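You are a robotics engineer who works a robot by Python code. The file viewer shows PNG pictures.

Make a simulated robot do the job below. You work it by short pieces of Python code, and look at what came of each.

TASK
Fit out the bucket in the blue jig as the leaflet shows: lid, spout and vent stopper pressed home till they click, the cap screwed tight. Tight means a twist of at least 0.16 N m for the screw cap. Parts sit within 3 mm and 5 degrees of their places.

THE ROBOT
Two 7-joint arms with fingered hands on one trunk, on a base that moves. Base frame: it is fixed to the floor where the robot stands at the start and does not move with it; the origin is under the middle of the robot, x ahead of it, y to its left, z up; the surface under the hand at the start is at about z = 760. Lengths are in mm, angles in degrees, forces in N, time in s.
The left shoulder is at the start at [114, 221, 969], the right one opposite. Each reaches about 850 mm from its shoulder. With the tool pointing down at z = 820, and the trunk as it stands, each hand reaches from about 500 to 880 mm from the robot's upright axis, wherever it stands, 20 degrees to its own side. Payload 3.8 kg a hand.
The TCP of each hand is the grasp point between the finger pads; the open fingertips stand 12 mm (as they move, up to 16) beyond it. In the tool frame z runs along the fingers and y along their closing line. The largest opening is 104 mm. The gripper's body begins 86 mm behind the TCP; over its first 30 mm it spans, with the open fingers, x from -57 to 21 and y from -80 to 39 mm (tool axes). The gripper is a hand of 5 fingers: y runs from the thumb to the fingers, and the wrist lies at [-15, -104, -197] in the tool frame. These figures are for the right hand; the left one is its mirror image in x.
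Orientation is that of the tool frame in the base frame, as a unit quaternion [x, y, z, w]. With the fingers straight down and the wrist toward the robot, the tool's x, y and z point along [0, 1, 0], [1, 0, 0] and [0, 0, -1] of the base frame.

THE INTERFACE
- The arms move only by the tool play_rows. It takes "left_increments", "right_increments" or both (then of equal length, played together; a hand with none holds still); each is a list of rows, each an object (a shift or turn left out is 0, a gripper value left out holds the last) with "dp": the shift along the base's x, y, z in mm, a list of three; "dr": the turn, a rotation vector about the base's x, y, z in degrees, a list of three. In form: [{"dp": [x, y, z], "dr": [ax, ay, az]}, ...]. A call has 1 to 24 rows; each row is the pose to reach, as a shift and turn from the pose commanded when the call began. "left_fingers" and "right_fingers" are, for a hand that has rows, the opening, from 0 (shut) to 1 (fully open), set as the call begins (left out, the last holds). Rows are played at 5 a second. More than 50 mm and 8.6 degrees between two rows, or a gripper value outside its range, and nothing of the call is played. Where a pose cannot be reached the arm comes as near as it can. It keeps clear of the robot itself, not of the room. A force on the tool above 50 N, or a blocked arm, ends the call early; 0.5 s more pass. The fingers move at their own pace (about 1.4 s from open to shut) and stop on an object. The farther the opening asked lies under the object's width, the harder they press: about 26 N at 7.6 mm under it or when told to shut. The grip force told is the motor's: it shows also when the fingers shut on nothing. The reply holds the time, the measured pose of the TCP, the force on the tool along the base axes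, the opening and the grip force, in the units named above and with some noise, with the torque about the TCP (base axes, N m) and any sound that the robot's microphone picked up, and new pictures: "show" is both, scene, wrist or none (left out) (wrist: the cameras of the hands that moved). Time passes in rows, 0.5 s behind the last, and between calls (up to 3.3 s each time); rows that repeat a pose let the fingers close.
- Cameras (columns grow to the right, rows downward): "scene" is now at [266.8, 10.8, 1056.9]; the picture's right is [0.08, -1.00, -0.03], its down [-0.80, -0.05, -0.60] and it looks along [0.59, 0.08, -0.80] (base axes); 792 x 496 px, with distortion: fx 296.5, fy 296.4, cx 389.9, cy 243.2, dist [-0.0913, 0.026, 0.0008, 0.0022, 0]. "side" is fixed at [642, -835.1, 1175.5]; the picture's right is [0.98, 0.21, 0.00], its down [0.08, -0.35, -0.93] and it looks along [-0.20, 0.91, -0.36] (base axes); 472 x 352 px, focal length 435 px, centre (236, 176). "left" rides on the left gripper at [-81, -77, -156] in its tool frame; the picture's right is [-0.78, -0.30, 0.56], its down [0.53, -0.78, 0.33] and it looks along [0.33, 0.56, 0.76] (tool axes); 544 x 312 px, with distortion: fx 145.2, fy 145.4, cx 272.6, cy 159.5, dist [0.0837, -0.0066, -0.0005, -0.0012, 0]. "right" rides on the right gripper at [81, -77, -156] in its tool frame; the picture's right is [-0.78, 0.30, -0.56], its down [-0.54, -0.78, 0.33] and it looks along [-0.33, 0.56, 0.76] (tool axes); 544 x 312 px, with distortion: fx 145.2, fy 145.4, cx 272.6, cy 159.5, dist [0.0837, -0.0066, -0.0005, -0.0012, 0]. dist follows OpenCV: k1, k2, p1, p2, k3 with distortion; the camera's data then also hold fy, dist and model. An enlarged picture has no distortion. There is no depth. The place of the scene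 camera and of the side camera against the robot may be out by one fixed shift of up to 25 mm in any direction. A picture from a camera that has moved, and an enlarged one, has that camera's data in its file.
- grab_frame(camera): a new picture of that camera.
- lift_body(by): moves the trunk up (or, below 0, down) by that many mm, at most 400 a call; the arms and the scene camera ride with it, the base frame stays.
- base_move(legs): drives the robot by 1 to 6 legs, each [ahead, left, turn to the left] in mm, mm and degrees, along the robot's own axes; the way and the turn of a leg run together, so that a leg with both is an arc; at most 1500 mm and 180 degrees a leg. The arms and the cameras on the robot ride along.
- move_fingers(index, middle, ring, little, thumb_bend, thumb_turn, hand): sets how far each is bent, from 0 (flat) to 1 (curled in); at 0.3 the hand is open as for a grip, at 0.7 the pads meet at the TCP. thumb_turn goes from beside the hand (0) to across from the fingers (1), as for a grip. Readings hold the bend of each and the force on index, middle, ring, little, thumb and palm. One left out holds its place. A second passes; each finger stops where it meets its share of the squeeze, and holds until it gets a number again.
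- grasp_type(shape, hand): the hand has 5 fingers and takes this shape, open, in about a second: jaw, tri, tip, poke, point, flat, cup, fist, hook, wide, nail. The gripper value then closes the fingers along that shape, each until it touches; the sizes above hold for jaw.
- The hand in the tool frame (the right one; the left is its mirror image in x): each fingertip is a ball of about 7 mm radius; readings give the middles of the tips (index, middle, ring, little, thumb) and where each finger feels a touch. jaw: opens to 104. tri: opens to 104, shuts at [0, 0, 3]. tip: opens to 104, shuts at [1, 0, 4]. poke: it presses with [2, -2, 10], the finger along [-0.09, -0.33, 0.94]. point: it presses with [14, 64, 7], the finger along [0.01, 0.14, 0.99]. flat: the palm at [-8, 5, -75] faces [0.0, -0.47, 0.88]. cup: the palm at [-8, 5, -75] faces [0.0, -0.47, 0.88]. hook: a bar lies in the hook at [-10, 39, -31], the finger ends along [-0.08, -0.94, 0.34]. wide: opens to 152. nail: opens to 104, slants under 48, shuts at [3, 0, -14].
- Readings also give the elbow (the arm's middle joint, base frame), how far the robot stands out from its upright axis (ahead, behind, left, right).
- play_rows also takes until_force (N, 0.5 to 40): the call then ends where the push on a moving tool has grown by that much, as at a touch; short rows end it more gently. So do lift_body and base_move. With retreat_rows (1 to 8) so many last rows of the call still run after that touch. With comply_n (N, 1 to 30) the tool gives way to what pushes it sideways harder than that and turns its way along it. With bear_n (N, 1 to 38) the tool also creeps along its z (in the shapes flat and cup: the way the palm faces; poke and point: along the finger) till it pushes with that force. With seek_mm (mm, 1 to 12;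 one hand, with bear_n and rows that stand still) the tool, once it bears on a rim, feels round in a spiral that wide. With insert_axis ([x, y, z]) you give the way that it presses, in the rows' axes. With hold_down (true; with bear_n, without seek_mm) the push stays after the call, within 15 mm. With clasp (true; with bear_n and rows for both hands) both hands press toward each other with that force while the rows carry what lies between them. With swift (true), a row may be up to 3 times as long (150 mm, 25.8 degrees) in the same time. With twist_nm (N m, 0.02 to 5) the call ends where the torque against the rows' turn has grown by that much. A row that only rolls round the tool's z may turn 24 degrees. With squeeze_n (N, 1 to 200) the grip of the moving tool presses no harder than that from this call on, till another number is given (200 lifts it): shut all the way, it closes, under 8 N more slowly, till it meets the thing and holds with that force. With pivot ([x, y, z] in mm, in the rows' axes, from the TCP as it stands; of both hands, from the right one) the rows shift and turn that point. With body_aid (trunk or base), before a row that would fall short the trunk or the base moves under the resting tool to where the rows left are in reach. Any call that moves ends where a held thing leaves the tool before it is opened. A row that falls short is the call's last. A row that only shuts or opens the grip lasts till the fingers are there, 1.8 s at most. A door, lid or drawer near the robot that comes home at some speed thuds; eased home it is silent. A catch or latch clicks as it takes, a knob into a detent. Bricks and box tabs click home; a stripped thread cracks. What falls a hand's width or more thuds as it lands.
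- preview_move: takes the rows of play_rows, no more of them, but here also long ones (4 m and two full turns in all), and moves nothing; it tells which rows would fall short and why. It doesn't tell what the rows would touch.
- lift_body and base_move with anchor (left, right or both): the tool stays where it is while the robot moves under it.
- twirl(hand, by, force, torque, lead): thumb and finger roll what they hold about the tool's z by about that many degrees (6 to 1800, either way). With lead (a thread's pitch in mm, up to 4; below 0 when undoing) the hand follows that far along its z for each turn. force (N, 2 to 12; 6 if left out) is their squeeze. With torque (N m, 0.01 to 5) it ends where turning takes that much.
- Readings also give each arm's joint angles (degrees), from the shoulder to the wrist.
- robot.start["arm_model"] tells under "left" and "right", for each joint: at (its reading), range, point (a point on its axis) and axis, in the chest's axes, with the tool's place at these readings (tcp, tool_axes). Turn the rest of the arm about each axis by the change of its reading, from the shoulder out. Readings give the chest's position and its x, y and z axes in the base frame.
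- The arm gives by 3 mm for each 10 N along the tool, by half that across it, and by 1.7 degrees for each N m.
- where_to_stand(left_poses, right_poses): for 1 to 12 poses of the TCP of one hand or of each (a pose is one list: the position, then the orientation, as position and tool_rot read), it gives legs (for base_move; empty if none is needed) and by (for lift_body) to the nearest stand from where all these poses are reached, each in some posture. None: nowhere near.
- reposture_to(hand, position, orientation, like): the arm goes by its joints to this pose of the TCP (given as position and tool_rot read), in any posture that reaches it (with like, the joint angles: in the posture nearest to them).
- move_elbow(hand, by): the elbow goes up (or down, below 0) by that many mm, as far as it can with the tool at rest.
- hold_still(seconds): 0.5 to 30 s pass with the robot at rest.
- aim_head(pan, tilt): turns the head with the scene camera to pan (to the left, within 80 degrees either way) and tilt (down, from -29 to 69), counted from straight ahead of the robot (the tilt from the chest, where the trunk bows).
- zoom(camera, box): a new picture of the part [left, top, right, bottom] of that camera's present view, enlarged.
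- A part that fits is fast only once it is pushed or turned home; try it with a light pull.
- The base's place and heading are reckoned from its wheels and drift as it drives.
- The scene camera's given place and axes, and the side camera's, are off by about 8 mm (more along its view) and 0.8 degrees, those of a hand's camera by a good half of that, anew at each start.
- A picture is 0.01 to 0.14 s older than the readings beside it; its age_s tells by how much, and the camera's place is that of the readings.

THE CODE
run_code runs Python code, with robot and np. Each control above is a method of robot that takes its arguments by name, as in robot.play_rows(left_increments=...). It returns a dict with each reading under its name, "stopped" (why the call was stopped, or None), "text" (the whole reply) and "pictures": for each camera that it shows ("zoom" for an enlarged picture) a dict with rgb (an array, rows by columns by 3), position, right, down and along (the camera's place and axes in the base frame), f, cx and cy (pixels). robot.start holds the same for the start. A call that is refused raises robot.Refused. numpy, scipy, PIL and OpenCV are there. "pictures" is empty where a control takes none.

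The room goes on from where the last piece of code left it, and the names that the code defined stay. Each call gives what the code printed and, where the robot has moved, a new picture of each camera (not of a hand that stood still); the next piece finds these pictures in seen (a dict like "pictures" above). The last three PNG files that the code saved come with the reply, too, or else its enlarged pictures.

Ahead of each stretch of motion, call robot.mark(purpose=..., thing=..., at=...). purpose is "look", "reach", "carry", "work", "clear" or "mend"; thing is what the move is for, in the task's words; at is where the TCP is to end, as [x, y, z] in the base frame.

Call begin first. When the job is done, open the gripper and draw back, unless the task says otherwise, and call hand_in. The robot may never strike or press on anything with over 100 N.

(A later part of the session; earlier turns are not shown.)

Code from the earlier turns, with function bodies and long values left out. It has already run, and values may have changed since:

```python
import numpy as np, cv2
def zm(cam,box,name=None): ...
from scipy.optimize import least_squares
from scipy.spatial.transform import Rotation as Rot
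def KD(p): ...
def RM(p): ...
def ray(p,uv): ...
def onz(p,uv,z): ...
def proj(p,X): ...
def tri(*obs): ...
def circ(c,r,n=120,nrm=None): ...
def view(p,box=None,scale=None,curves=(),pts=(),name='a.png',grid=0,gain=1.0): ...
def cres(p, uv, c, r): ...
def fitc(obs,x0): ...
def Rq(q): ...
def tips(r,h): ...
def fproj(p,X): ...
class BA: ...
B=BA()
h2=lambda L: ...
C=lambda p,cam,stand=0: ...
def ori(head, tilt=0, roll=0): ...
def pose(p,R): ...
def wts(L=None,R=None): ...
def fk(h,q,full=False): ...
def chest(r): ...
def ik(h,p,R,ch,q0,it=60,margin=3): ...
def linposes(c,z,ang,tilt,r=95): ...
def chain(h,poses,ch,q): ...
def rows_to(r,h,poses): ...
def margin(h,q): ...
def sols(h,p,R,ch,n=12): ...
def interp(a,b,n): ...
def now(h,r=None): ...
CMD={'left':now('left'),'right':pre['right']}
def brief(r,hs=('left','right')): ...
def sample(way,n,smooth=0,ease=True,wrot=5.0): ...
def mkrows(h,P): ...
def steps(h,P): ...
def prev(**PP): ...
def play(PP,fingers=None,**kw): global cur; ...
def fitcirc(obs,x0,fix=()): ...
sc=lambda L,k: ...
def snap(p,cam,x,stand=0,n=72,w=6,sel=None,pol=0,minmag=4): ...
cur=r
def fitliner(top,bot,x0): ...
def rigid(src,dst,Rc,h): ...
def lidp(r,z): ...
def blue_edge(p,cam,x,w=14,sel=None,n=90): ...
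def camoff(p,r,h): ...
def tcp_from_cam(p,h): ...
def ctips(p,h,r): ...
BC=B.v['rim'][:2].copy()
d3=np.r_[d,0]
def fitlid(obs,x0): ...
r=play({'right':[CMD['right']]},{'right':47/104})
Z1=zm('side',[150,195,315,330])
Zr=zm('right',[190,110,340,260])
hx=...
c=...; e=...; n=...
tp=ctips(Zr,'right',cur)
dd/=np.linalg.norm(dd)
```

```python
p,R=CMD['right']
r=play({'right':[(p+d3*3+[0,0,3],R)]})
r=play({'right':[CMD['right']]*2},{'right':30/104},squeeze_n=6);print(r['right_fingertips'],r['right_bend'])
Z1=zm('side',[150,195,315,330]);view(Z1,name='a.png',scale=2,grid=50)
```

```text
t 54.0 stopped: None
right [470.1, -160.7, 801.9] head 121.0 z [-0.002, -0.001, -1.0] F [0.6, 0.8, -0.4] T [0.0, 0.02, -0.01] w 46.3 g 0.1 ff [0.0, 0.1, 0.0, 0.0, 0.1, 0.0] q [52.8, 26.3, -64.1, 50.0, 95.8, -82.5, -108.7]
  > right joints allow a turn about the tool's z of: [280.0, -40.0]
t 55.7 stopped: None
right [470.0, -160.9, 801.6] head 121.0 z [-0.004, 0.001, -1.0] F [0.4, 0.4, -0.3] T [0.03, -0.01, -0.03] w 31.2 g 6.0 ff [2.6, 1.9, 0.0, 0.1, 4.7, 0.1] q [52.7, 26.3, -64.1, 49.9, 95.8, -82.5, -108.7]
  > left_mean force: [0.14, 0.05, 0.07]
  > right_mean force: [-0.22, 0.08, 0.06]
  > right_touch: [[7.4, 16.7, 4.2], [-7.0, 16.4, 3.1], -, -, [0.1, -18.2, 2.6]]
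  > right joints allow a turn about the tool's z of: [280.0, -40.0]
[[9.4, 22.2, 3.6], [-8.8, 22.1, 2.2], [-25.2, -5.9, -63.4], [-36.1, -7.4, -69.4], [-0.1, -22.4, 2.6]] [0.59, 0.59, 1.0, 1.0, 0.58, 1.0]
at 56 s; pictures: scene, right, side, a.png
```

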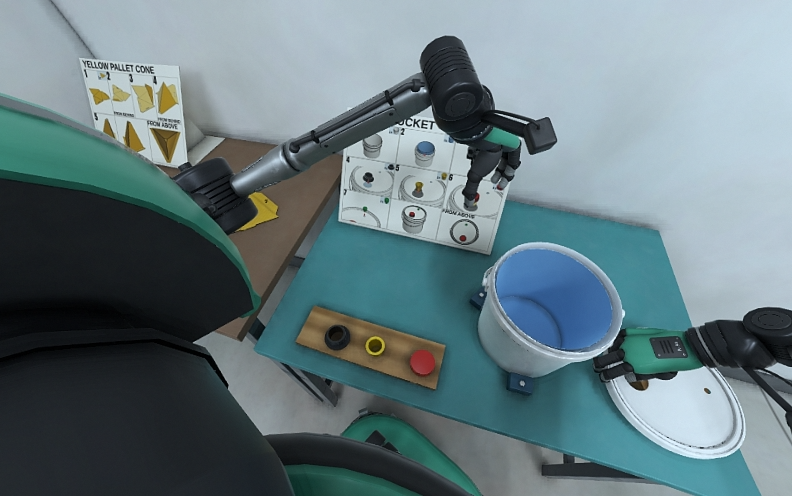

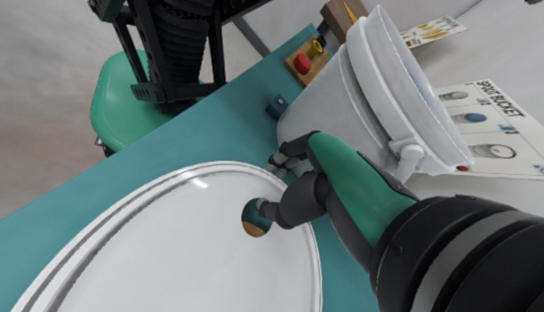

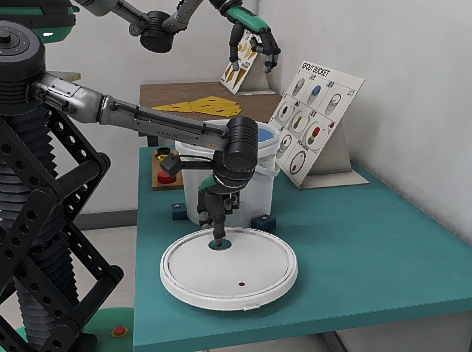

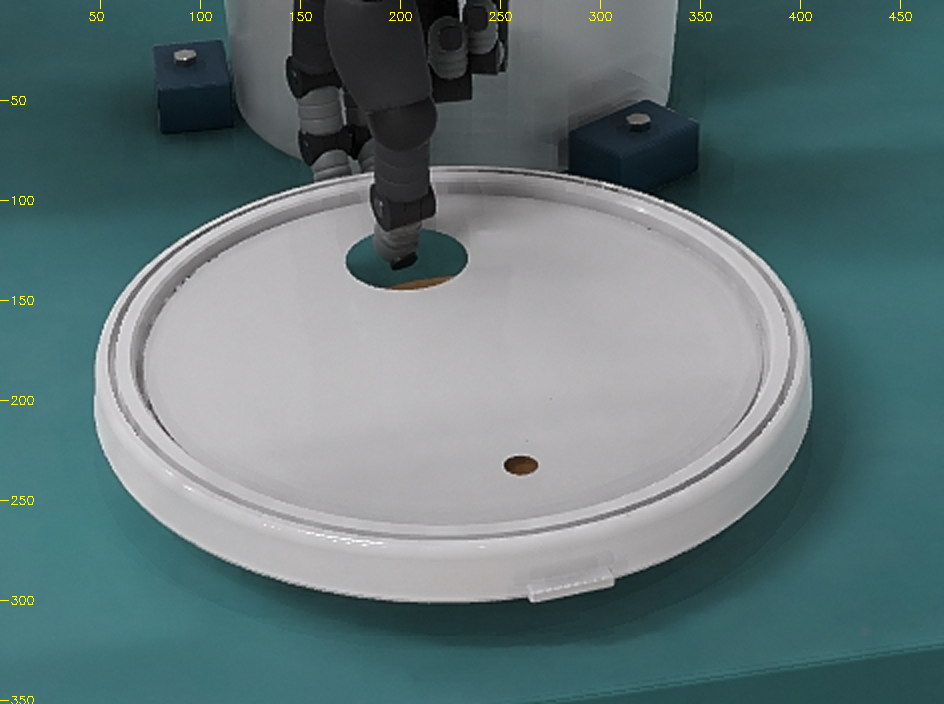

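```python
r=play({'right':[CMD['right']]},{'right':26/104},squeeze_n=10);print(r['right_fingertips'])
robot.mark(purpose="carry", thing="lid", at=[543,52,950])
p,R=CMD['right']
r=play({'right':sample([(p,R),(p+[0,-3,35],R)],5)});print(r['right_fingertips'])
Z1=zm('side',[150,185,315,320]);view(Z1,name='a.png',scale=2,grid=50)
Zr=zm('right',[0,110,340,312]);view(Zr,name='b.png',scale=2,grid=50)
```

```text
t 56.4 stopped: None
right [470.0, -160.8, 801.7] head 121.0 z [-0.004, 0.001, -1.0] F [-0.2, -0.2, 0.5] T [0.0, 0.0, -0.01] w 29.7 g 10.2 ff [5.2, 4.4, 0.0, 0.0, 9.4, 0.0] q [52.8, 26.3, -64.1, 50.0, 95.8, -82.5, -108.7]
  > left_mean force: [0.05, -0.04, -0.21]
  > right_mean force: [-0.14, -0.41, 0.27]
  > right_touch: [[7.8, 16.7, 4.2], [-6.8, 17.0, 3.9], -, -, [0.0, -17.2, 2.4]]
  > right joints allow a turn about the tool's z of: [280.0, -40.0]
[[9.5, 21.0, 3.6], [-7.5, 20.7, 4.1], [-24.7, -5.2, -64.8], [-36.9, -4.6, -70.7], [-0.1, -22.4, 2.6]]
t 57.9 stopped: None
right [472.3, -163.3, 835.1] head 121.0 z [-0.004, 0.001, -1.0] F [0.0, 0.3, -0.9] T [0.06, 0.04, 0.0] w 29.0 g 10.3 ff [5.1, 4.2, 0.0, 0.0, 9.1, 0.0] q [54.6, 30.5, -64.7, 57.4, 97.9, -84.1, -104.1]
  > right_touch: [[8.5, 15.5, 4.1], [-6.6, 15.9, 3.8], -, -, [0.0, -18.0, 3.3]]
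  > right joints allow a turn about the tool's z of: [210.0, -80.0]
[[9.1, 20.9, 3.2], [-8.4, 21.2, 3.6], [-24.7, -5.2, -64.8], [-36.9, -4.6, -70.7], [-0.1, -22.4, 2.6]]
at 58 s; pictures: scene, right, side, a.png, b.png
```

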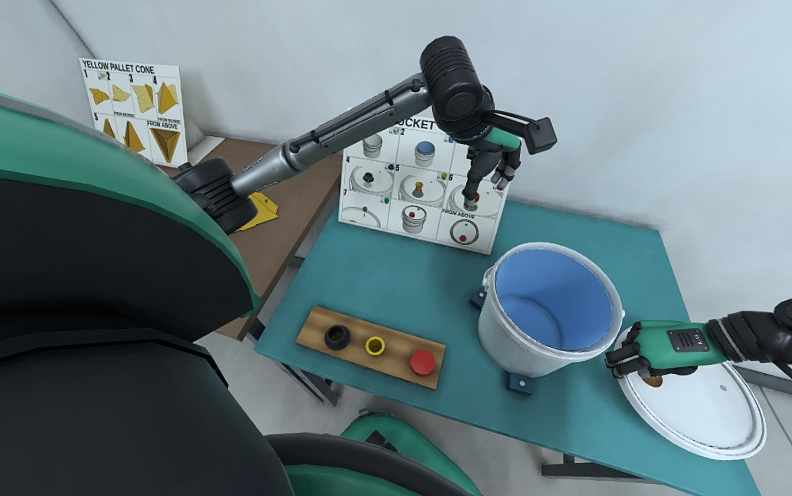

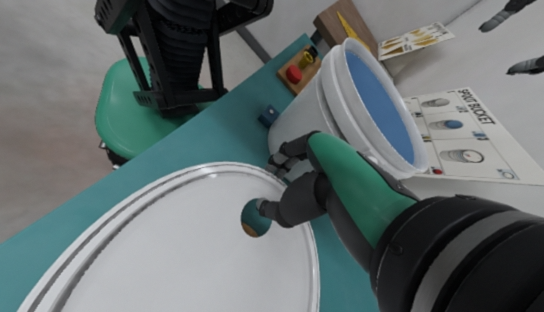

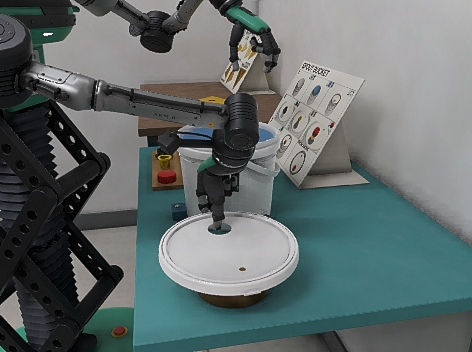

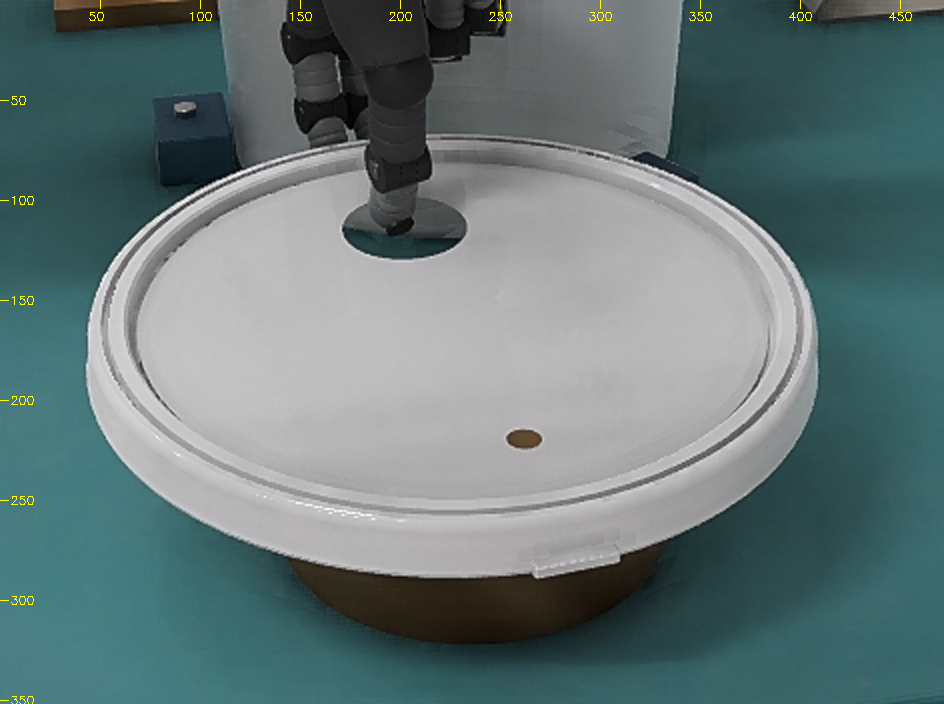

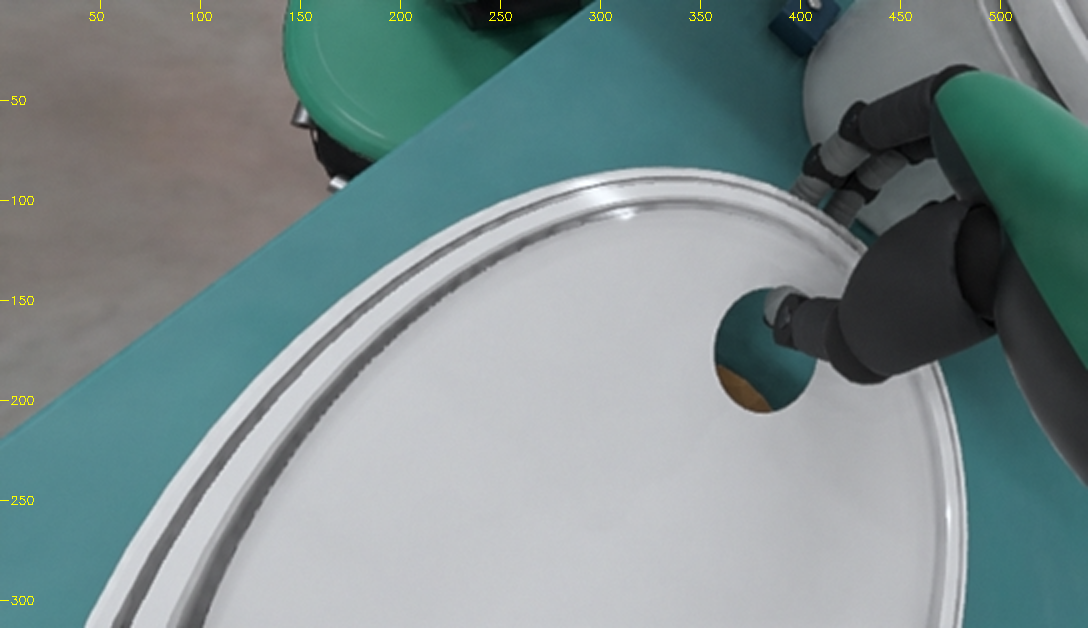

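```python
def fitlid2(obs,pts,x0):
    """x: groove centre(3), normal xy(2), yaw. obs (pic,cam,stand,kind,uv); kinds: groove, skirt, hole, top; pts: vent centres"""
    def frame(x):
        n=np.array([x[3],x[4],1.]);n/=np.linalg.norm(n);a=np.array([np.cos(np.radians(x[5])),np.sin(np.radians(x[5])),0]);a-=n*(a@n);a/=np.linalg.norm(a);return n,a
    def feat(x,k):
        n,a=frame(x)
        return {'groove':np.r_[x[:3],104.6,n],'skirt':np.r_[x[:3]-17.5*n,109,n],'hole':np.r_[x[:3]-4.9*n+54.2*a,20.05,n],'vent':x[:3]-4.8*n-67.8*a}[k]
    def f(x):
        return np.concatenate([B.one(('p' if k=='vent' else 'c',p,c,s,feat(x,k),np.array(uv,float).reshape(-1,2),1,''),B.v) for p,c,s,k,uv in obs])
    s=least_squares(f,x0,jac='3-point',x_scale=[1,1,1,.01,.01,1],loss='soft_l1');n,a=frame(s.x)
    print('lid',s.x[:3],'n',np.round(n,3).tolist(),'tilt %.1f yaw %.1f'%(np.degrees(np.arccos(n[2])),s.x[5]),s.fun)
    return s.x[:3],Rot.from_matrix(np.c_[a,np.cross(n,a),n]),{k:feat(s.x,k) for k in('groove','skirt','hole','vent')}
lc,lR,F=fitlid2([(Z1,'side',0,'groove',h2([(103,320),(470,138),(802,320),(450,513),(250,475),(680,455)])),(Z1,'side',0,'skirt',h2([(460,577),(200,515),(740,490)])),(Z1,'side',0,'hole',h2([(342,229),(467,229),(403,259)])),(Z1,'side',0,'vent',h2([(524,438)])),
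 (Zr,'right',0,'groove',h2([(660,178),(500,219),(300,372),(120,620),(958,550),(780,205)])),(Zr,'right',0,'hole',h2([(714,352),(762,413),(735,301),(805,388)]))],None,[519,-243,835,0,0,122])
pt_,Rt_=tcp_from_cam(Zr,'right');print(pt_,CMD['right'][0])
LT=(Rt_.inv().apply(lc-pt_),Rt_.inv()*lR);print(LT[0],np.round(LT[1].as_matrix(),3).tolist())
def hand_for(c,yaw,LT):
    R=Rot.from_euler('z',yaw,degrees=True)*LT[1].inv();return (np.array(c,float)-R.apply(LT[0]),R)
YAW=22.9
way=[CMD['right'],hand_for([520,-246,930],121,LT),hand_for([515,-230,995],112,LT),hand_for([490,-110,1000],70,LT),hand_for([462,0,990],30,LT),hand_for([*BC,975],YAW,LT)]
P=sample(way,22,smooth=30);prev(right=P)
for p,R in P:
    c=p+R.apply(LT[0]);print(c,'gap',(np.linalg.norm(c[:2]-BC)-225).round(),end=' | ')
```

```text
lid [ 518.2 -243.7  835. ] n [0.027, -0.021, 0.999] tilt 1.9 yaw 120.2 [ 0.2 -1.9 -2.  -1.7  0.2  4.2 -0.9  1.7  1.9  1.1 -1.9  0.8  0.1 -0.7 -0.1 -0.5  2.4 -0.5  3.6  3.4 -0.7  0.4 -1.   1.3]
[ 471.3 -164.5  835.3] [ 471.8 -162.6  836.6]
[  0.4 -92.   -0.3] [[-0.012, 1.0, -0.009], [1.0, 0.011, -0.026], [-0.026, -0.009, -1.0]]
{'right': (22, (np.float64(29.1), np.float64(7.0)))} every row is in reach
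[ 519.1 -242.3  851.6] gap 40.0 | [ 519.3 -243.2  870.2] gap 41.0 | [ 519.5 -244.2  892.3] gap 42.0 | [ 519.7 -244.7  917.2] gap 43.0 | [ 518.9 -242.2  943.8] gap 40.0 | [ 516.9 -236.   971.4] gap 34.0 | [ 514.2 -226.1  991. ] gap 24.0 | [ 510.7 -211.3  995.9] gap 8.0 | [ 506.7 -193.8  996.7] gap -10.0 | [ 502.3 -174.6  997.6] gap -29.0 | [ 497.9 -153.8  998.4] gap -51.0 | [ 493.7 -131.6  999.2] gap -73.0 | [ 488.9 -110.3  999.4] gap -95.0 | [483.  -92.7 998.2] gap -113.0 | [477.3 -76.  996.5] gap -131.0 | [472.4 -59.1 995. ] gap -149.0 | [468.5 -42.4 993.5] gap -166.0 | [465.5 -26.4 992.2] gap -182.0 | [463.2 -11.7 990.5] gap -197.0 | [461.4   0.2 986.5] gap -209.0 | [460.    9.5 981.1] gap -218.0 | [458.9  16.2 975. ] gap -225.0 |
at 58 s; pictures: scene, side
```

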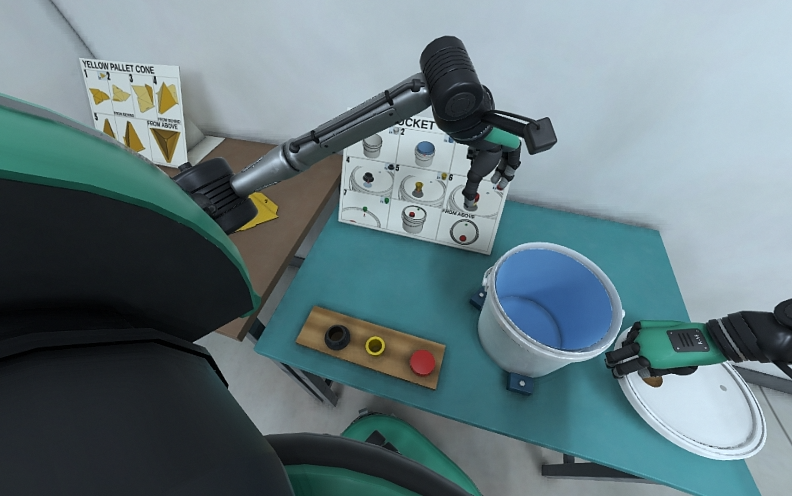

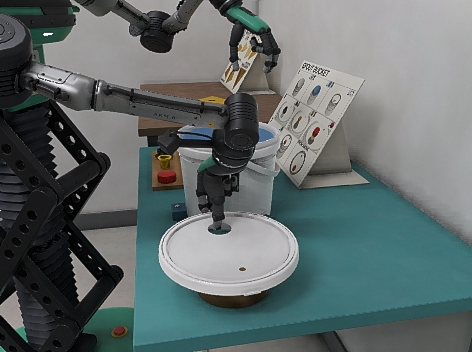

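```python
way[-1]=hand_for([*BC,977],YAW,LT)
r=play({'right':sample(way,22,smooth=30)});print(r['right_fingertips'])
Z1=zm('side',[165,85,290,180]);view(C(Z1,'side'),curves=[circ([*BC,977],104.6),circ([*BC,959.5],109),circ([*BC,945],103.7)],name='a.png',scale=2.3,grid=50)
Zc=zm('scene',[470,220,660,390]);view(C(Zc,'scene'),curves=[circ([*BC,977],104.6)],name='b.png',scale=1.5,grid=50)
Zl=zm('left',[320,40,544,230]);view(C(Zl,'left'),curves=[circ([*BC,977],104.6)],name='c.png',scale=2,grid=50)
```

```text
t 62.6 stopped: None
right [543.3, 52.3, 973.6] head 23.4 z [-0.02, -0.016, -1.0] F [0.4, 0.5, -0.6] T [0.02, -0.04, 0.01] w 29.4 g 9.6 ff [4.4, 5.2, 0.1, 0.1, 9.5, 0.0] q [64.4, 16.7, -71.1, 84.5, 39.7, -69.2, 41.1]
  > right_touch: [[7.9, 16.5, 4.3], [-7.5, 17.4, 3.7], -, -, [-0.6, -17.3, 3.6]]
  > right joints allow a turn about the tool's z of: [80.0, -90.0]
[[9.9, 21.4, 3.8], [-8.4, 21.2, 3.6], [-24.7, -5.2, -64.8], [-36.9, -4.6, -70.7], [2.0, -23.8, 3.0]]
at 63 s; pictures: scene, right, side, a.png, b.png, c.png
```

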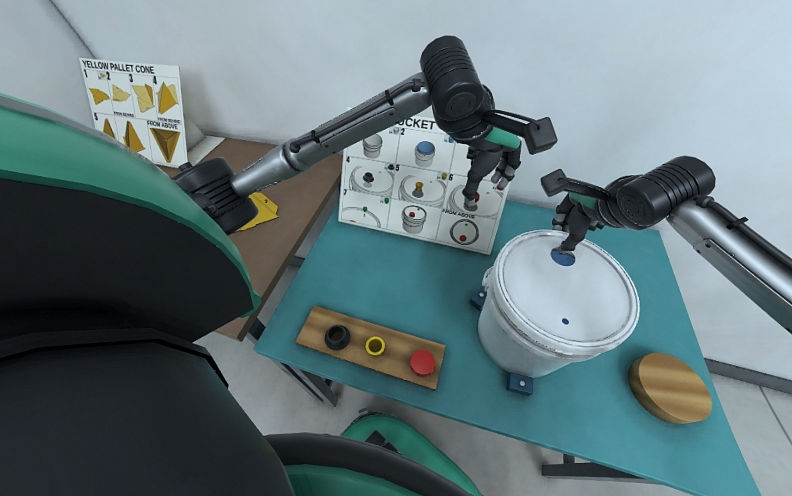

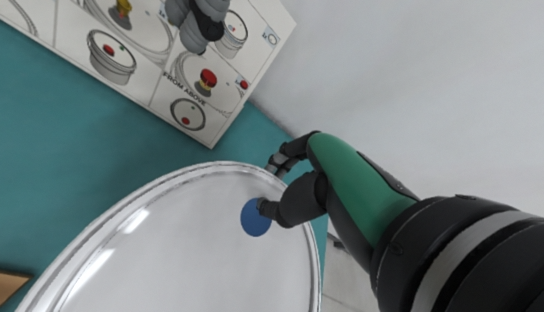

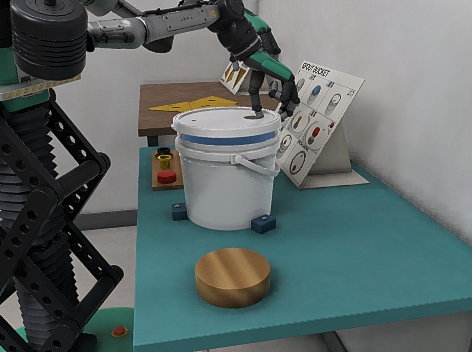

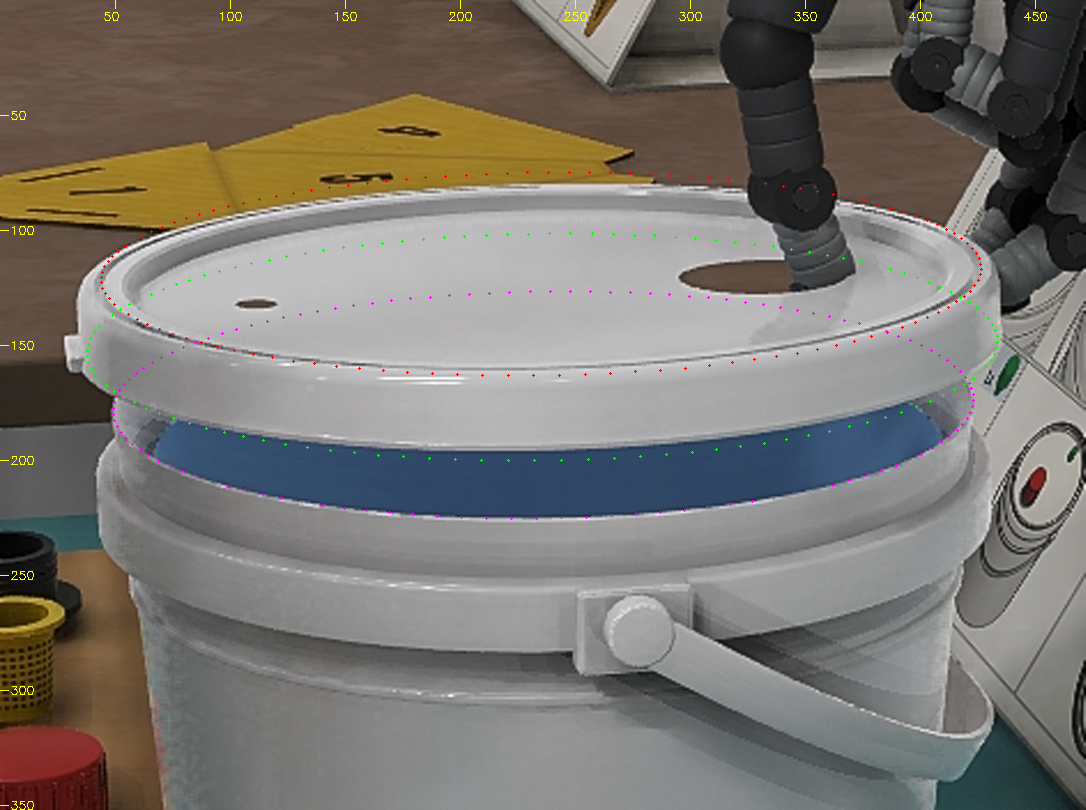

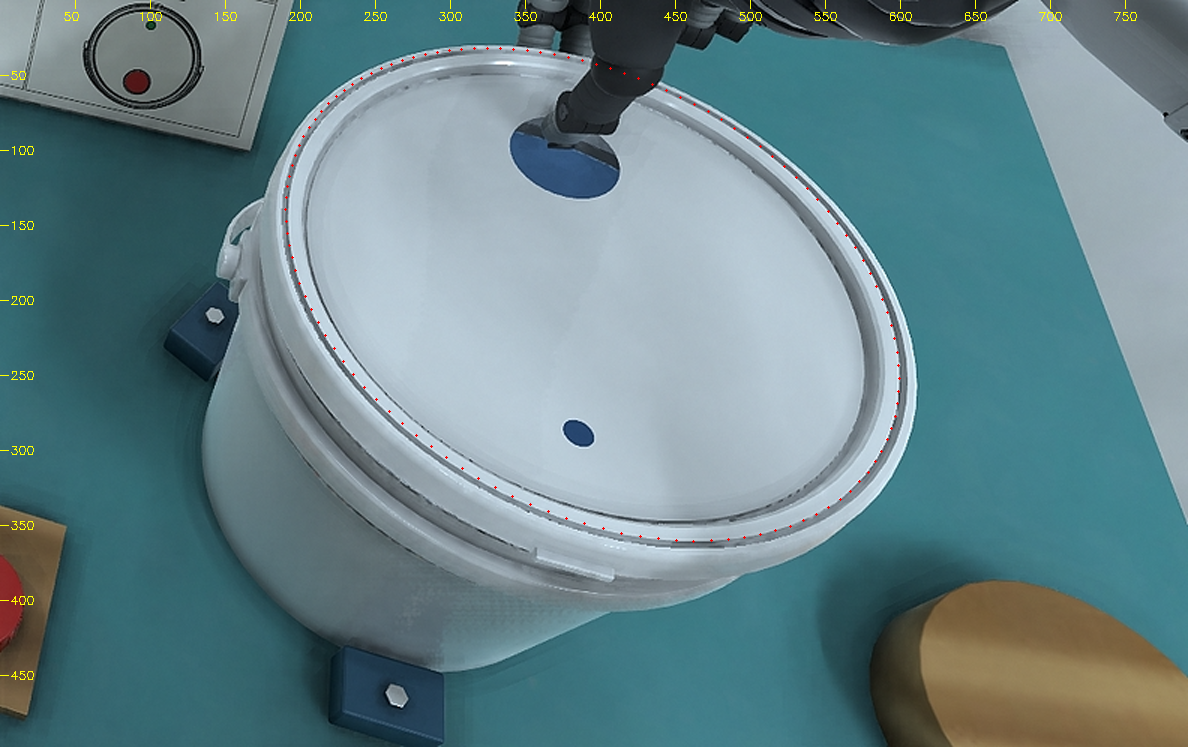

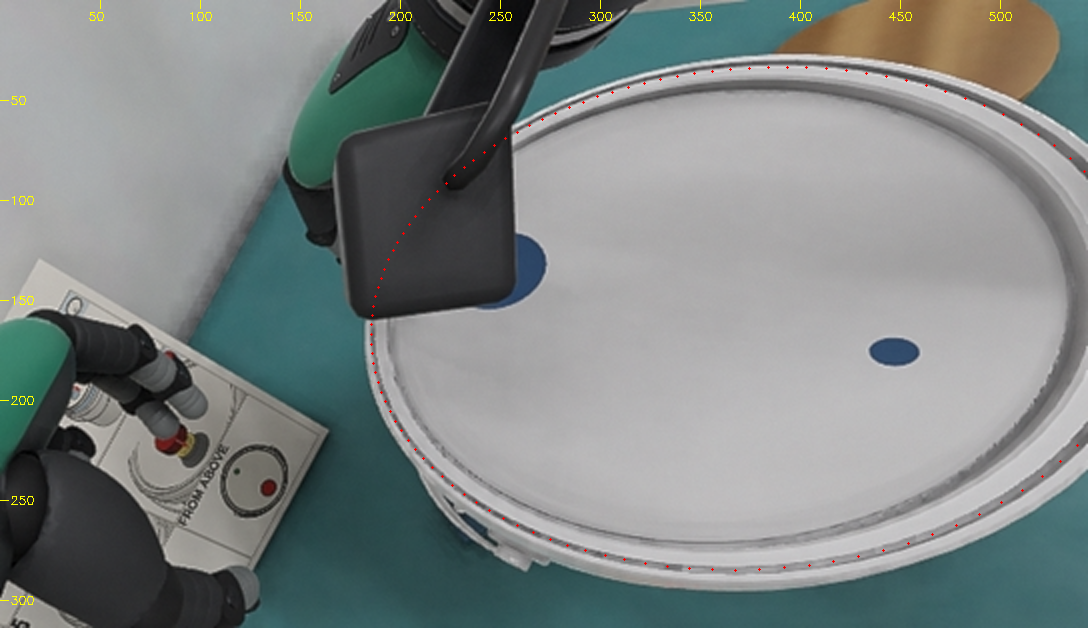

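```python
def dark_line(p,cam,x,w=5,n=60,sel=None):
    q=C(p,cam);P=circ(x[:3],x[3],n,x[4:7] if len(x)>4 else None);U=fproj(q,P);T=np.roll(U,-1,0)-np.roll(U,1,0);N=np.c_[T[:,1],-T[:,0]];N/=np.linalg.norm(N,axis=1)[:,None]
    im=cv2.GaussianBlur(p['rgb'].astype(np.float32).mean(2),(0,0),.8);H,W=im.shape;s=np.arange(-w,w+.01,.25);out=[]
    for i in range(n):
        L=U[i]+s[:,None]*N[i]
        if L.min()<1 or L[:,0].max()>W-2 or L[:,1].max()>H-2 or (sel and not sel(U[i])): continue
        v=cv2.remap(im,L[:,0].astype(np.float32)[None],L[:,1].astype(np.float32)[None],cv2.INTER_CUBIC)[0];k=v.argmin()
        if 4<k<len(s)-5 and min(v[:k].max(),v[k:].max())-v[k]>15: out.append(L[k])
    return np.array(out)
obs=[(Z1,'side',0,'groove',sc([(103,285),(980,268),(500,369),(250,351),(800,344)],2.3)),(Z1,'side',0,'skirt',sc([(500,451),(200,424),(850,408)],2.3)),(Z1,'side',0,'hole',sc([(678,277),(765,294),(745,260)],2.3)),(Z1,'side',0,'vent',sc([(256,303.5)],2.3)),
(Zc,'scene',0,'hole',sc([(510,145),(580,198),(620,172)],1.5)),(Zc,'scene',0,'vent',sc([(578,433)],1.5)),(Zl,'left',0,'vent',h2([(894,351)])),(Zl,'left',0,'hole',h2([(546,264),(490,308)]))]
g1=dark_line(Zc,'scene',[*BC,977,104.6],n=30);g2=dark_line(Zl,'left',[*BC,977,104.6],n=20,sel=lambda u:u[0]>262 or u[1]>165)
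lc,lR,F=fitlid2(obs+[(Zc,'scene',0,'groove',g1),(Zl,'left',0,'groove',g2)],None,[*BC,977,0,0,23])
print('rim side',fitcirc([(Z1,'side',0,sc([(112,410),(540,518),(973,398),(250,491),(850,470)],2.3))],[*BC,945,103.7],fix=(1,)))
print('bolts',onz(C(Zc,'scene'),sc([(397,695),(215,315)],1.5),786.6),B.v['bolt1'],B.v['bolt3'])
```

```text
lid [458.5  15.7 975.9] n [-0.014, 0.023, 1.0] tilt 1.5 yaw 22.0 [ 1.6 -0.5 -0.   0.6  0.5  1.4  1.1  4.9 -0.2 -0.5  0.5  0.6 -0.4  0.1 -0.1 -1.1 -0.3 -1.   0.5  0.5  0.9  0.1  0.3  1.3  1.1  1.4  0.5  0.7  0.6
 -0.2  0.1 -1.4  0.1 -2.3  0.6  0.3  0.8  1.   1.   0.3  0.5  0.5  0.5  0.1  0.2  0.3 -0.8 -0.8  1.1 -0.  -0.3 -0.4 -0.4]
rim side (array([458.5,  16.2, 945.7, 103.7]), array([ 0.4, -1.5, -0.6, -1. ,  2.6]))
bolts [[356.1 -27.4 786.6]
 [472.7 127.2 786.6]] [356.3 -28.1 786.6] [472.8 126.  786.6]
at 63 s; pictures: none, as the robot has not moved
```

```python
p,R=CMD['right'];LT=(R.inv().apply(lc-p),R.inv()*lR)
BC=np.array([458.7,16.3])
zs=[972,966,962,959,957,955.5,954,952.5,951,949.5,948,946.5,945]
P=[hand_for([*BC,z],YAW,LT) for z in zs]
r=play({'right':P},until_force=3);print(r['right_fingertips'])
Z1=zm('side',[165,95,290,190]);view(C(Z1,'side'),curves=[circ([*BC,950],104.6),circ([*BC,932.5],109)],name='a.png',scale=2.3,grid=50)
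Zc=zm('scene',[470,220,660,390]);view(C(Zc,'scene'),curves=[circ([*BC,950],104.6)],name='b.png',scale=1.5,grid=50)
```

```text
t 65.6 stopped: stopped in row 12 (right hand): the force on the tool changed by as much as was asked; the commanded pose now lies on the row's line, as far along as the tool got
right [541.7, 53.7, 947.0] head 24.5 z [-0.039, 0.006, -0.999] F [0.0, 0.3, -0.4] T [0.0, -0.03, -0.01] w 29.7 g 10.1 ff [4.6, 5.4, 0.0, 0.0, 9.9, 0.1] q [62.0, 16.3, -71.4, 82.3, 39.6, -65.6, 39.6]
  > right_touch: [[8.0, 17.8, 3.7], [-6.7, 16.9, 4.9], -, -, [-0.4, -17.8, 2.6]]
  > right joints allow a turn about the tool's z of: [80.0, -80.0]
  > stopped in row 12 (right hand): the force on the tool changed by as much as was asked; the commanded pose now lies on the row's line, as far along as the tool got
[[9.9, 21.4, 3.8], [-8.0, 21.8, 2.8], [-24.7, -5.2, -64.8], [-36.9, -4.6, -70.7], [0.1, -22.0, 3.2]]
at 66 s; pictures: scene, right, side, a.png, b.png
```

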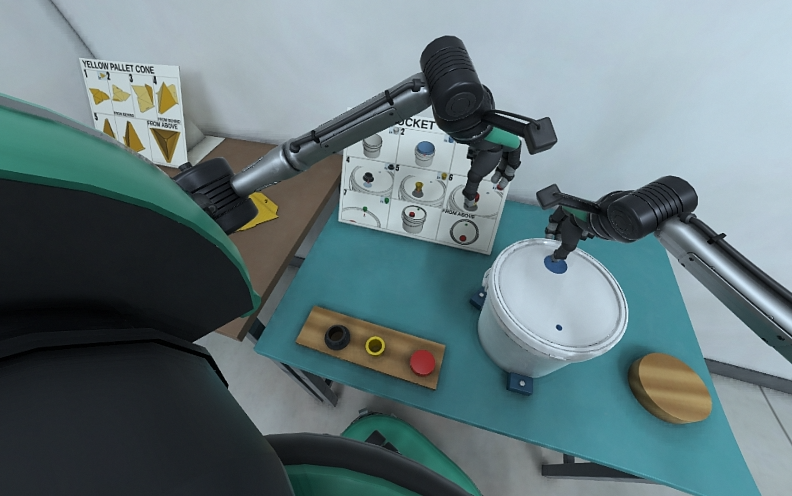

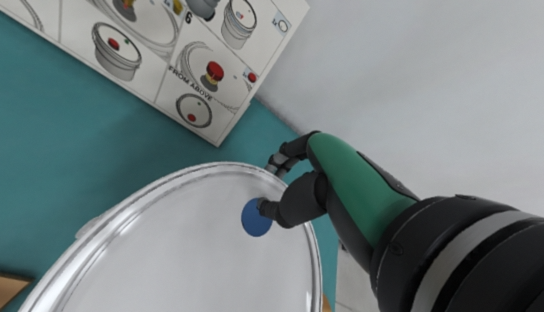

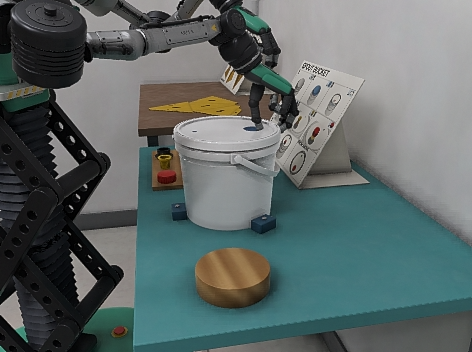

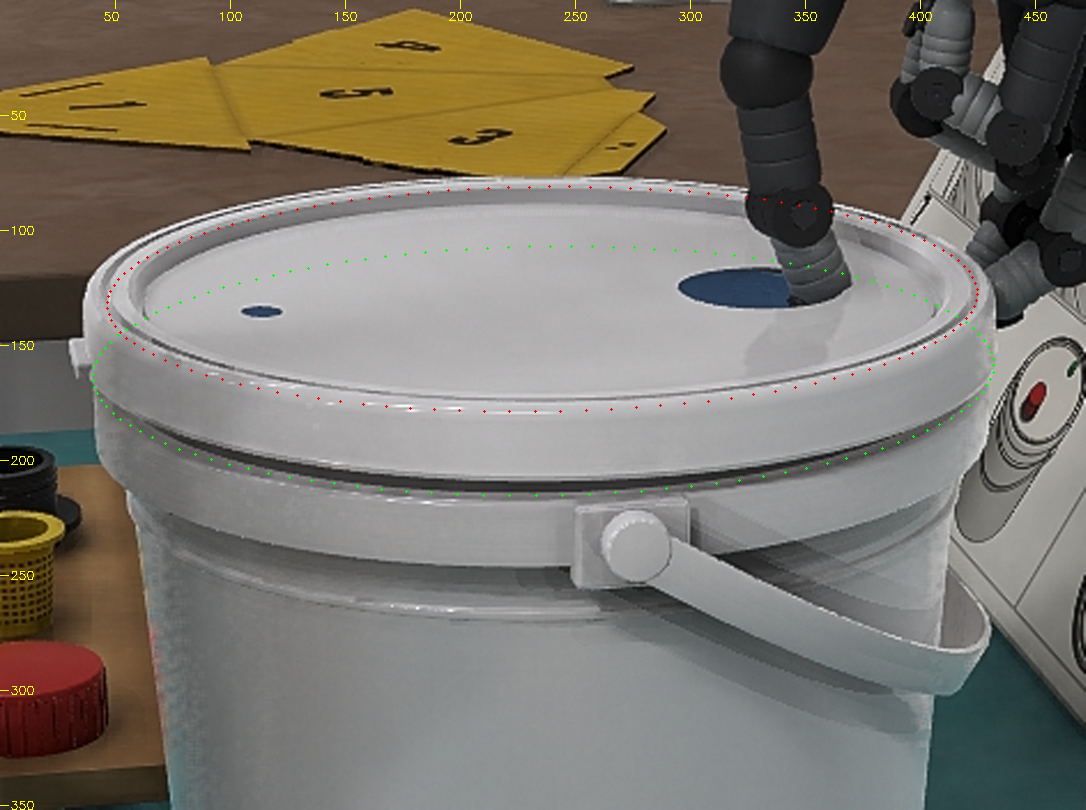

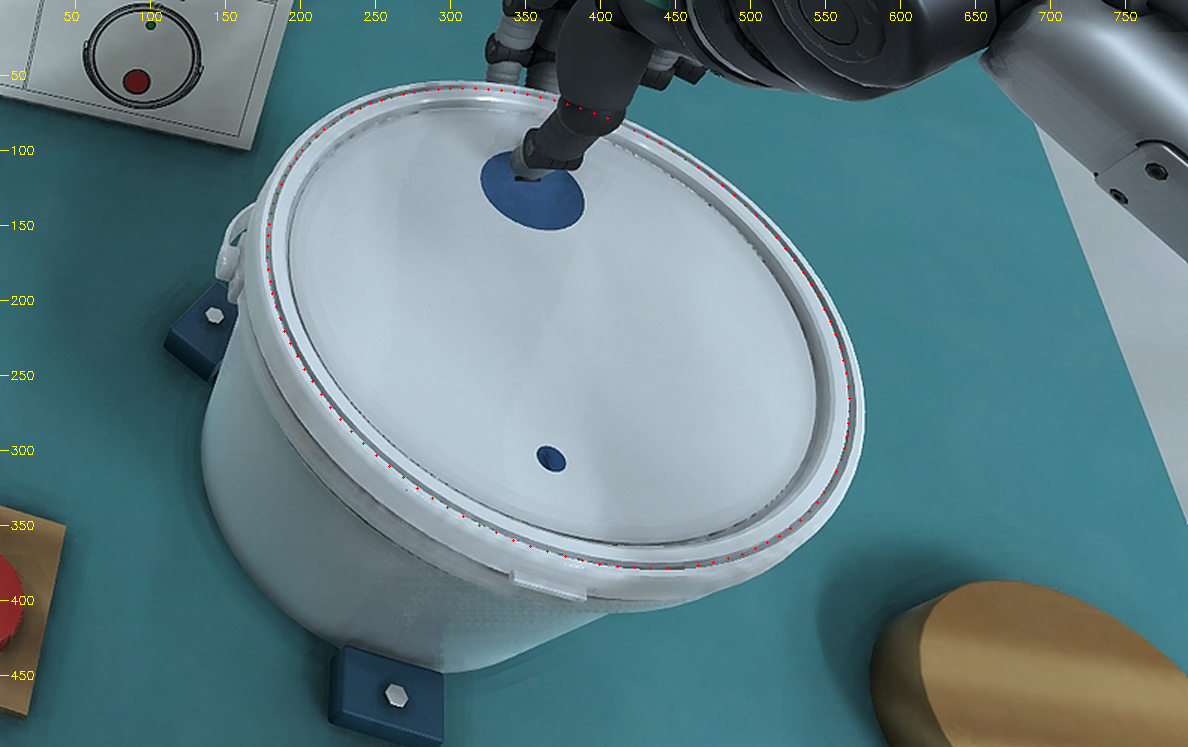

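```python
g1=dark_line(Zc,'scene',[*BC,952,104.6],n=24)
lc,lR,F=fitlid2([(Z1,'side',0,'skirt',sc([(500,481),(200,446),(850,443)],2.3)),(Z1,'side',0,'hole',sc([(678,287),(765,308),(745,268)],2.3)),(Z1,'side',0,'vent',sc([(261,311)],2.3)),
(Zc,'scene',0,'hole',sc([(481,175),(548,230),(585,202)],1.5)),(Zc,'scene',0,'vent',sc([(551,459)],1.5)),(Zc,'scene',0,'groove',g1)],None,[*BC,952,0,0,23])
p,R=CMD['right']
robot.mark(purpose="clear", thing="lid", at=[540,53,975])
r=play({'right':[(p,R),(p,R),(p+[0,0,7],R),(p+[-1,0,17],R),(p+[-5,-2,26],R)]},{'right':46/104})
robot.mark(purpose="reach", thing="lid", at=[459,16,960])
P=sample([CMD['right'],(np.array([500,35,980.]),ori(23)),(np.array([*BC,975.]),ori(23)),(np.array([*BC,962.]),ori(23))],8,smooth=10)
r=play({'right':P},{'right':0},squeeze_n=15);print(r['right_fingertips'])
Z1=zm('side',[165,95,290,190],'a.png')
```

```text
lid [458.3  16.3 952.2] n [0.011, 0.001, 1.0] tilt 0.6 yaw 23.2 [ 1.9 -0.8  3.3  0.4  0.   0.9  0.3  0.  -0.4  0.2 -0.7 -0.2 -0.6  0.4  0.3  0.6  0.2  0.6  0.4  0.2  0.3  0.2  0.5 -0.8  1.  -1.2  0.9  1.4  0.2
  0.7  0.5]
t 67.9 stopped: None
right [537.8, 50.0, 972.6] head 24.5 z [-0.036, 0.007, -0.999] F [0.5, 0.5, -0.9] T [-0.02, 0.0, -0.02] w 45.9 g 0.0 ff [0.0, 0.0, 0.0, 0.0, 0.1, 0.0] q [63.3, 17.5, -69.9, 85.7, 40.9, -68.9, 39.9]
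  > right joints allow a turn about the tool's z of: [80.0, -90.0]
t 69.9 stopped: None
right [460.0, 14.6, 962.6] head 23.1 z [0.002, -0.001, -1.0] F [0.8, -1.2, 0.2] T [0.02, 0.01, 0.01] w 0.0 g 3.7 ff [0.0, 0.1, 0.1, 0.1, 0.1, 0.0] q [57.1, 30.1, -72.1, 109.0, 33.1, -73.8, 51.1]
  > right joints allow a turn about the tool's z of: [130.0, -200.0]
[[8.9, 2.6, 4.2], [-7.9, 4.1, 4.2], [-24.4, -7.4, -55.0], [-36.1, -8.1, -61.4], [-0.4, -7.5, 3.4]]
at 70 s; pictures: scene, right, side, a.png
```

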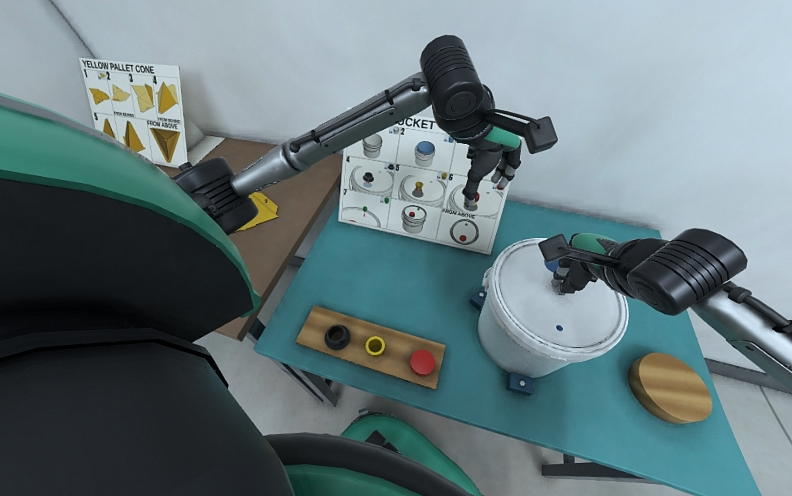

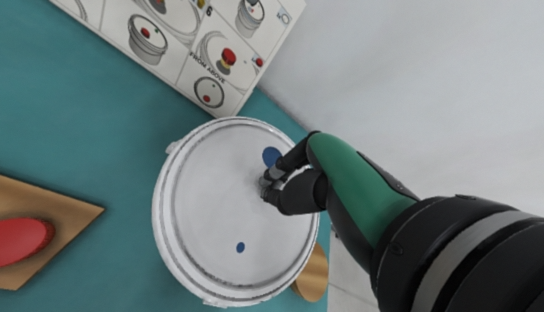

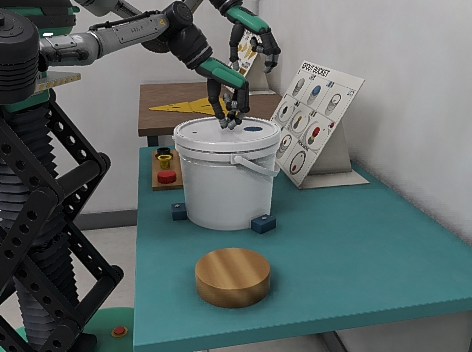

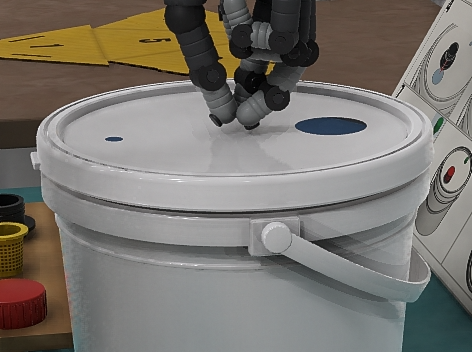

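```python
robot.mark(purpose="work", thing="lid", at=[459,16,953])
r=play({'right':[CMD['right']]*8},bear_n=35);print(r['right_fingertips'])
Z1=zm('side',[165,95,290,190],'a.png')
```

```text
t 71.6 stopped: None
right [461.4, 16.0, 956.8] head 23.1 z [0.018, 0.012, -1.0] F [-2.2, -5.9, 35.1] T [0.03, 0.2, 0.0] w 0.0 g 15.4 ff [19.0, 0.1, 0.1, 0.0, 34.2, 0.0] q [56.1, 29.9, -72.2, 108.2, 31.5, -72.1, 51.1]
  > left_mean force: [-0.12, -0.01, 0.16]
  > right_mean force: [-1.67, -3.25, 22.7]
  > right_touch: [[6.1, 3.0, 8.1], -, -, -, [1.7, -5.3, 7.9]]
  > right joints allow a turn about the tool's z of: [70.0, -190.0]
[[8.7, 0.9, 3.5], [-9.8, 1.1, 3.2], [-25.1, -5.5, -64.8], [-36.4, -6.5, -70.1], [-0.4, -4.3, 1.8]]
at 72 s; pictures: scene, right, left, side, a.png
```

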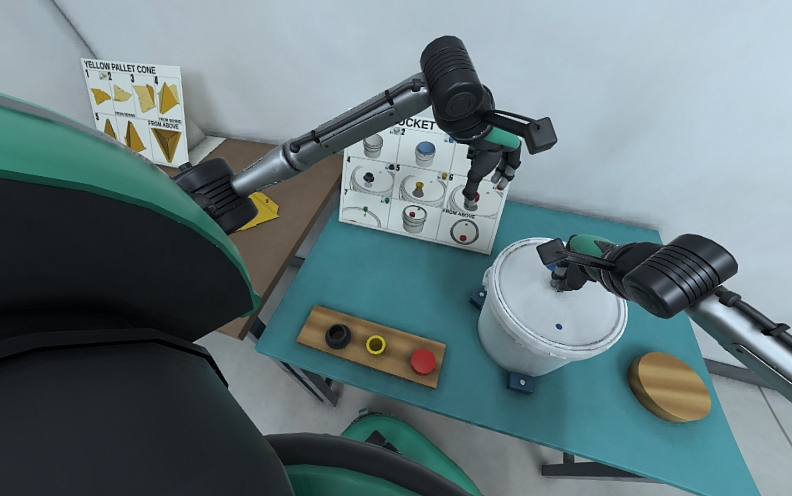

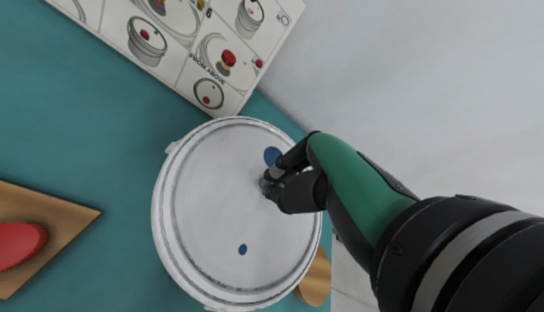

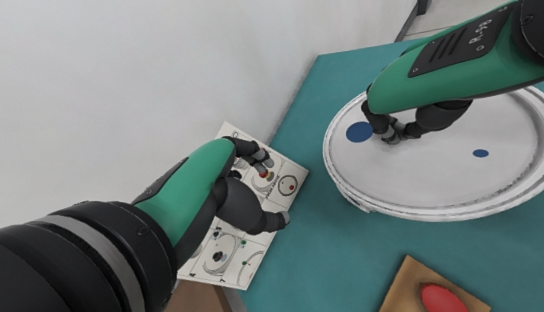

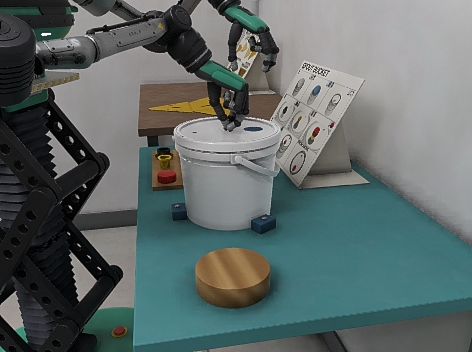

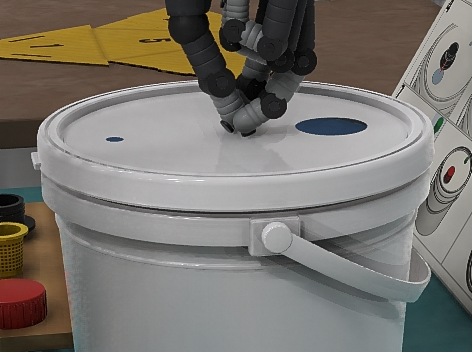

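```python
CMD['right']=(np.array([459.,15.5,947.]),ori(23))
CMD['left']=(tcp_from_cam(seen['left'],'left')[0],CMD['left'][1])
robot.mark(purpose="reach", thing="lid", at=[459,-70,960])
PP={'right':sample([CMD['right'],(np.array([459,10,970.]),ori(25)),(np.array([459,-70,970.]),ori(45)),(np.array([459,-70,963.]),ori(45))],10,smooth=8),
    'left':sample([CMD['left'],(np.array([461,108,990.]),ori(-42)),(np.array([459,102,963.]),ori(-45))],10,smooth=15)}
if prev(**PP):
    r=play(PP,{'left':0},squeeze_n=15)
    print(tips(r,'left')[[0,1,4]],tips(r,'right')[[0,1,4]])
```

```text
{'right': (10, (np.float64(13.2), np.float64(3.3))), 'left': (10, (np.float64(15.4), np.float64(4.7)))} every row is in reach
t 74.1 stopped: None
right [460.6, -69.0, 958.3] head 45.3 z [0.002, 0.004, -1.0] F [0.4, 1.9, 5.9] T [0.08, 0.01, 0.0] w 0.0 g 16.0 ff [0.0, 0.1, 0.0, 0.1, 0.1, 0.0] q [56.2, 48.2, -68.9, 111.2, 56.8, -55.7, 15.5]
left [462.5, 104.4, 962.0] head -45.3 z [0.001, -0.002, -1.0] F [-0.5, -0.8, 1.5] T [0.02, -0.02, -0.02] w 0.2 g 3.7 ff [0.0, 1.8, 0.0, 0.0, 0.0, 0.1] q [33.9, 42.2, -40.3, 111.8, 53.2, -68.2, 0.8]
  > left_touch: [-, [11.5, 1.0, 10.7], -, -, -]
  > left joints allow a turn about the tool's z of: [180.0, -90.0]
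  > right joints allow a turn about the tool's z of: [150.0, -180.0]
[[461.2  94.1 957.4]
 [470.4 108.2 957.7]
 [456.5 110.  959.1]] [[454.8 -62.5 953.7]
 [469.9 -75.7 955.3]
 [458.4 -71.4 956.3]]
at 74 s; pictures: scene, right, left, side
```

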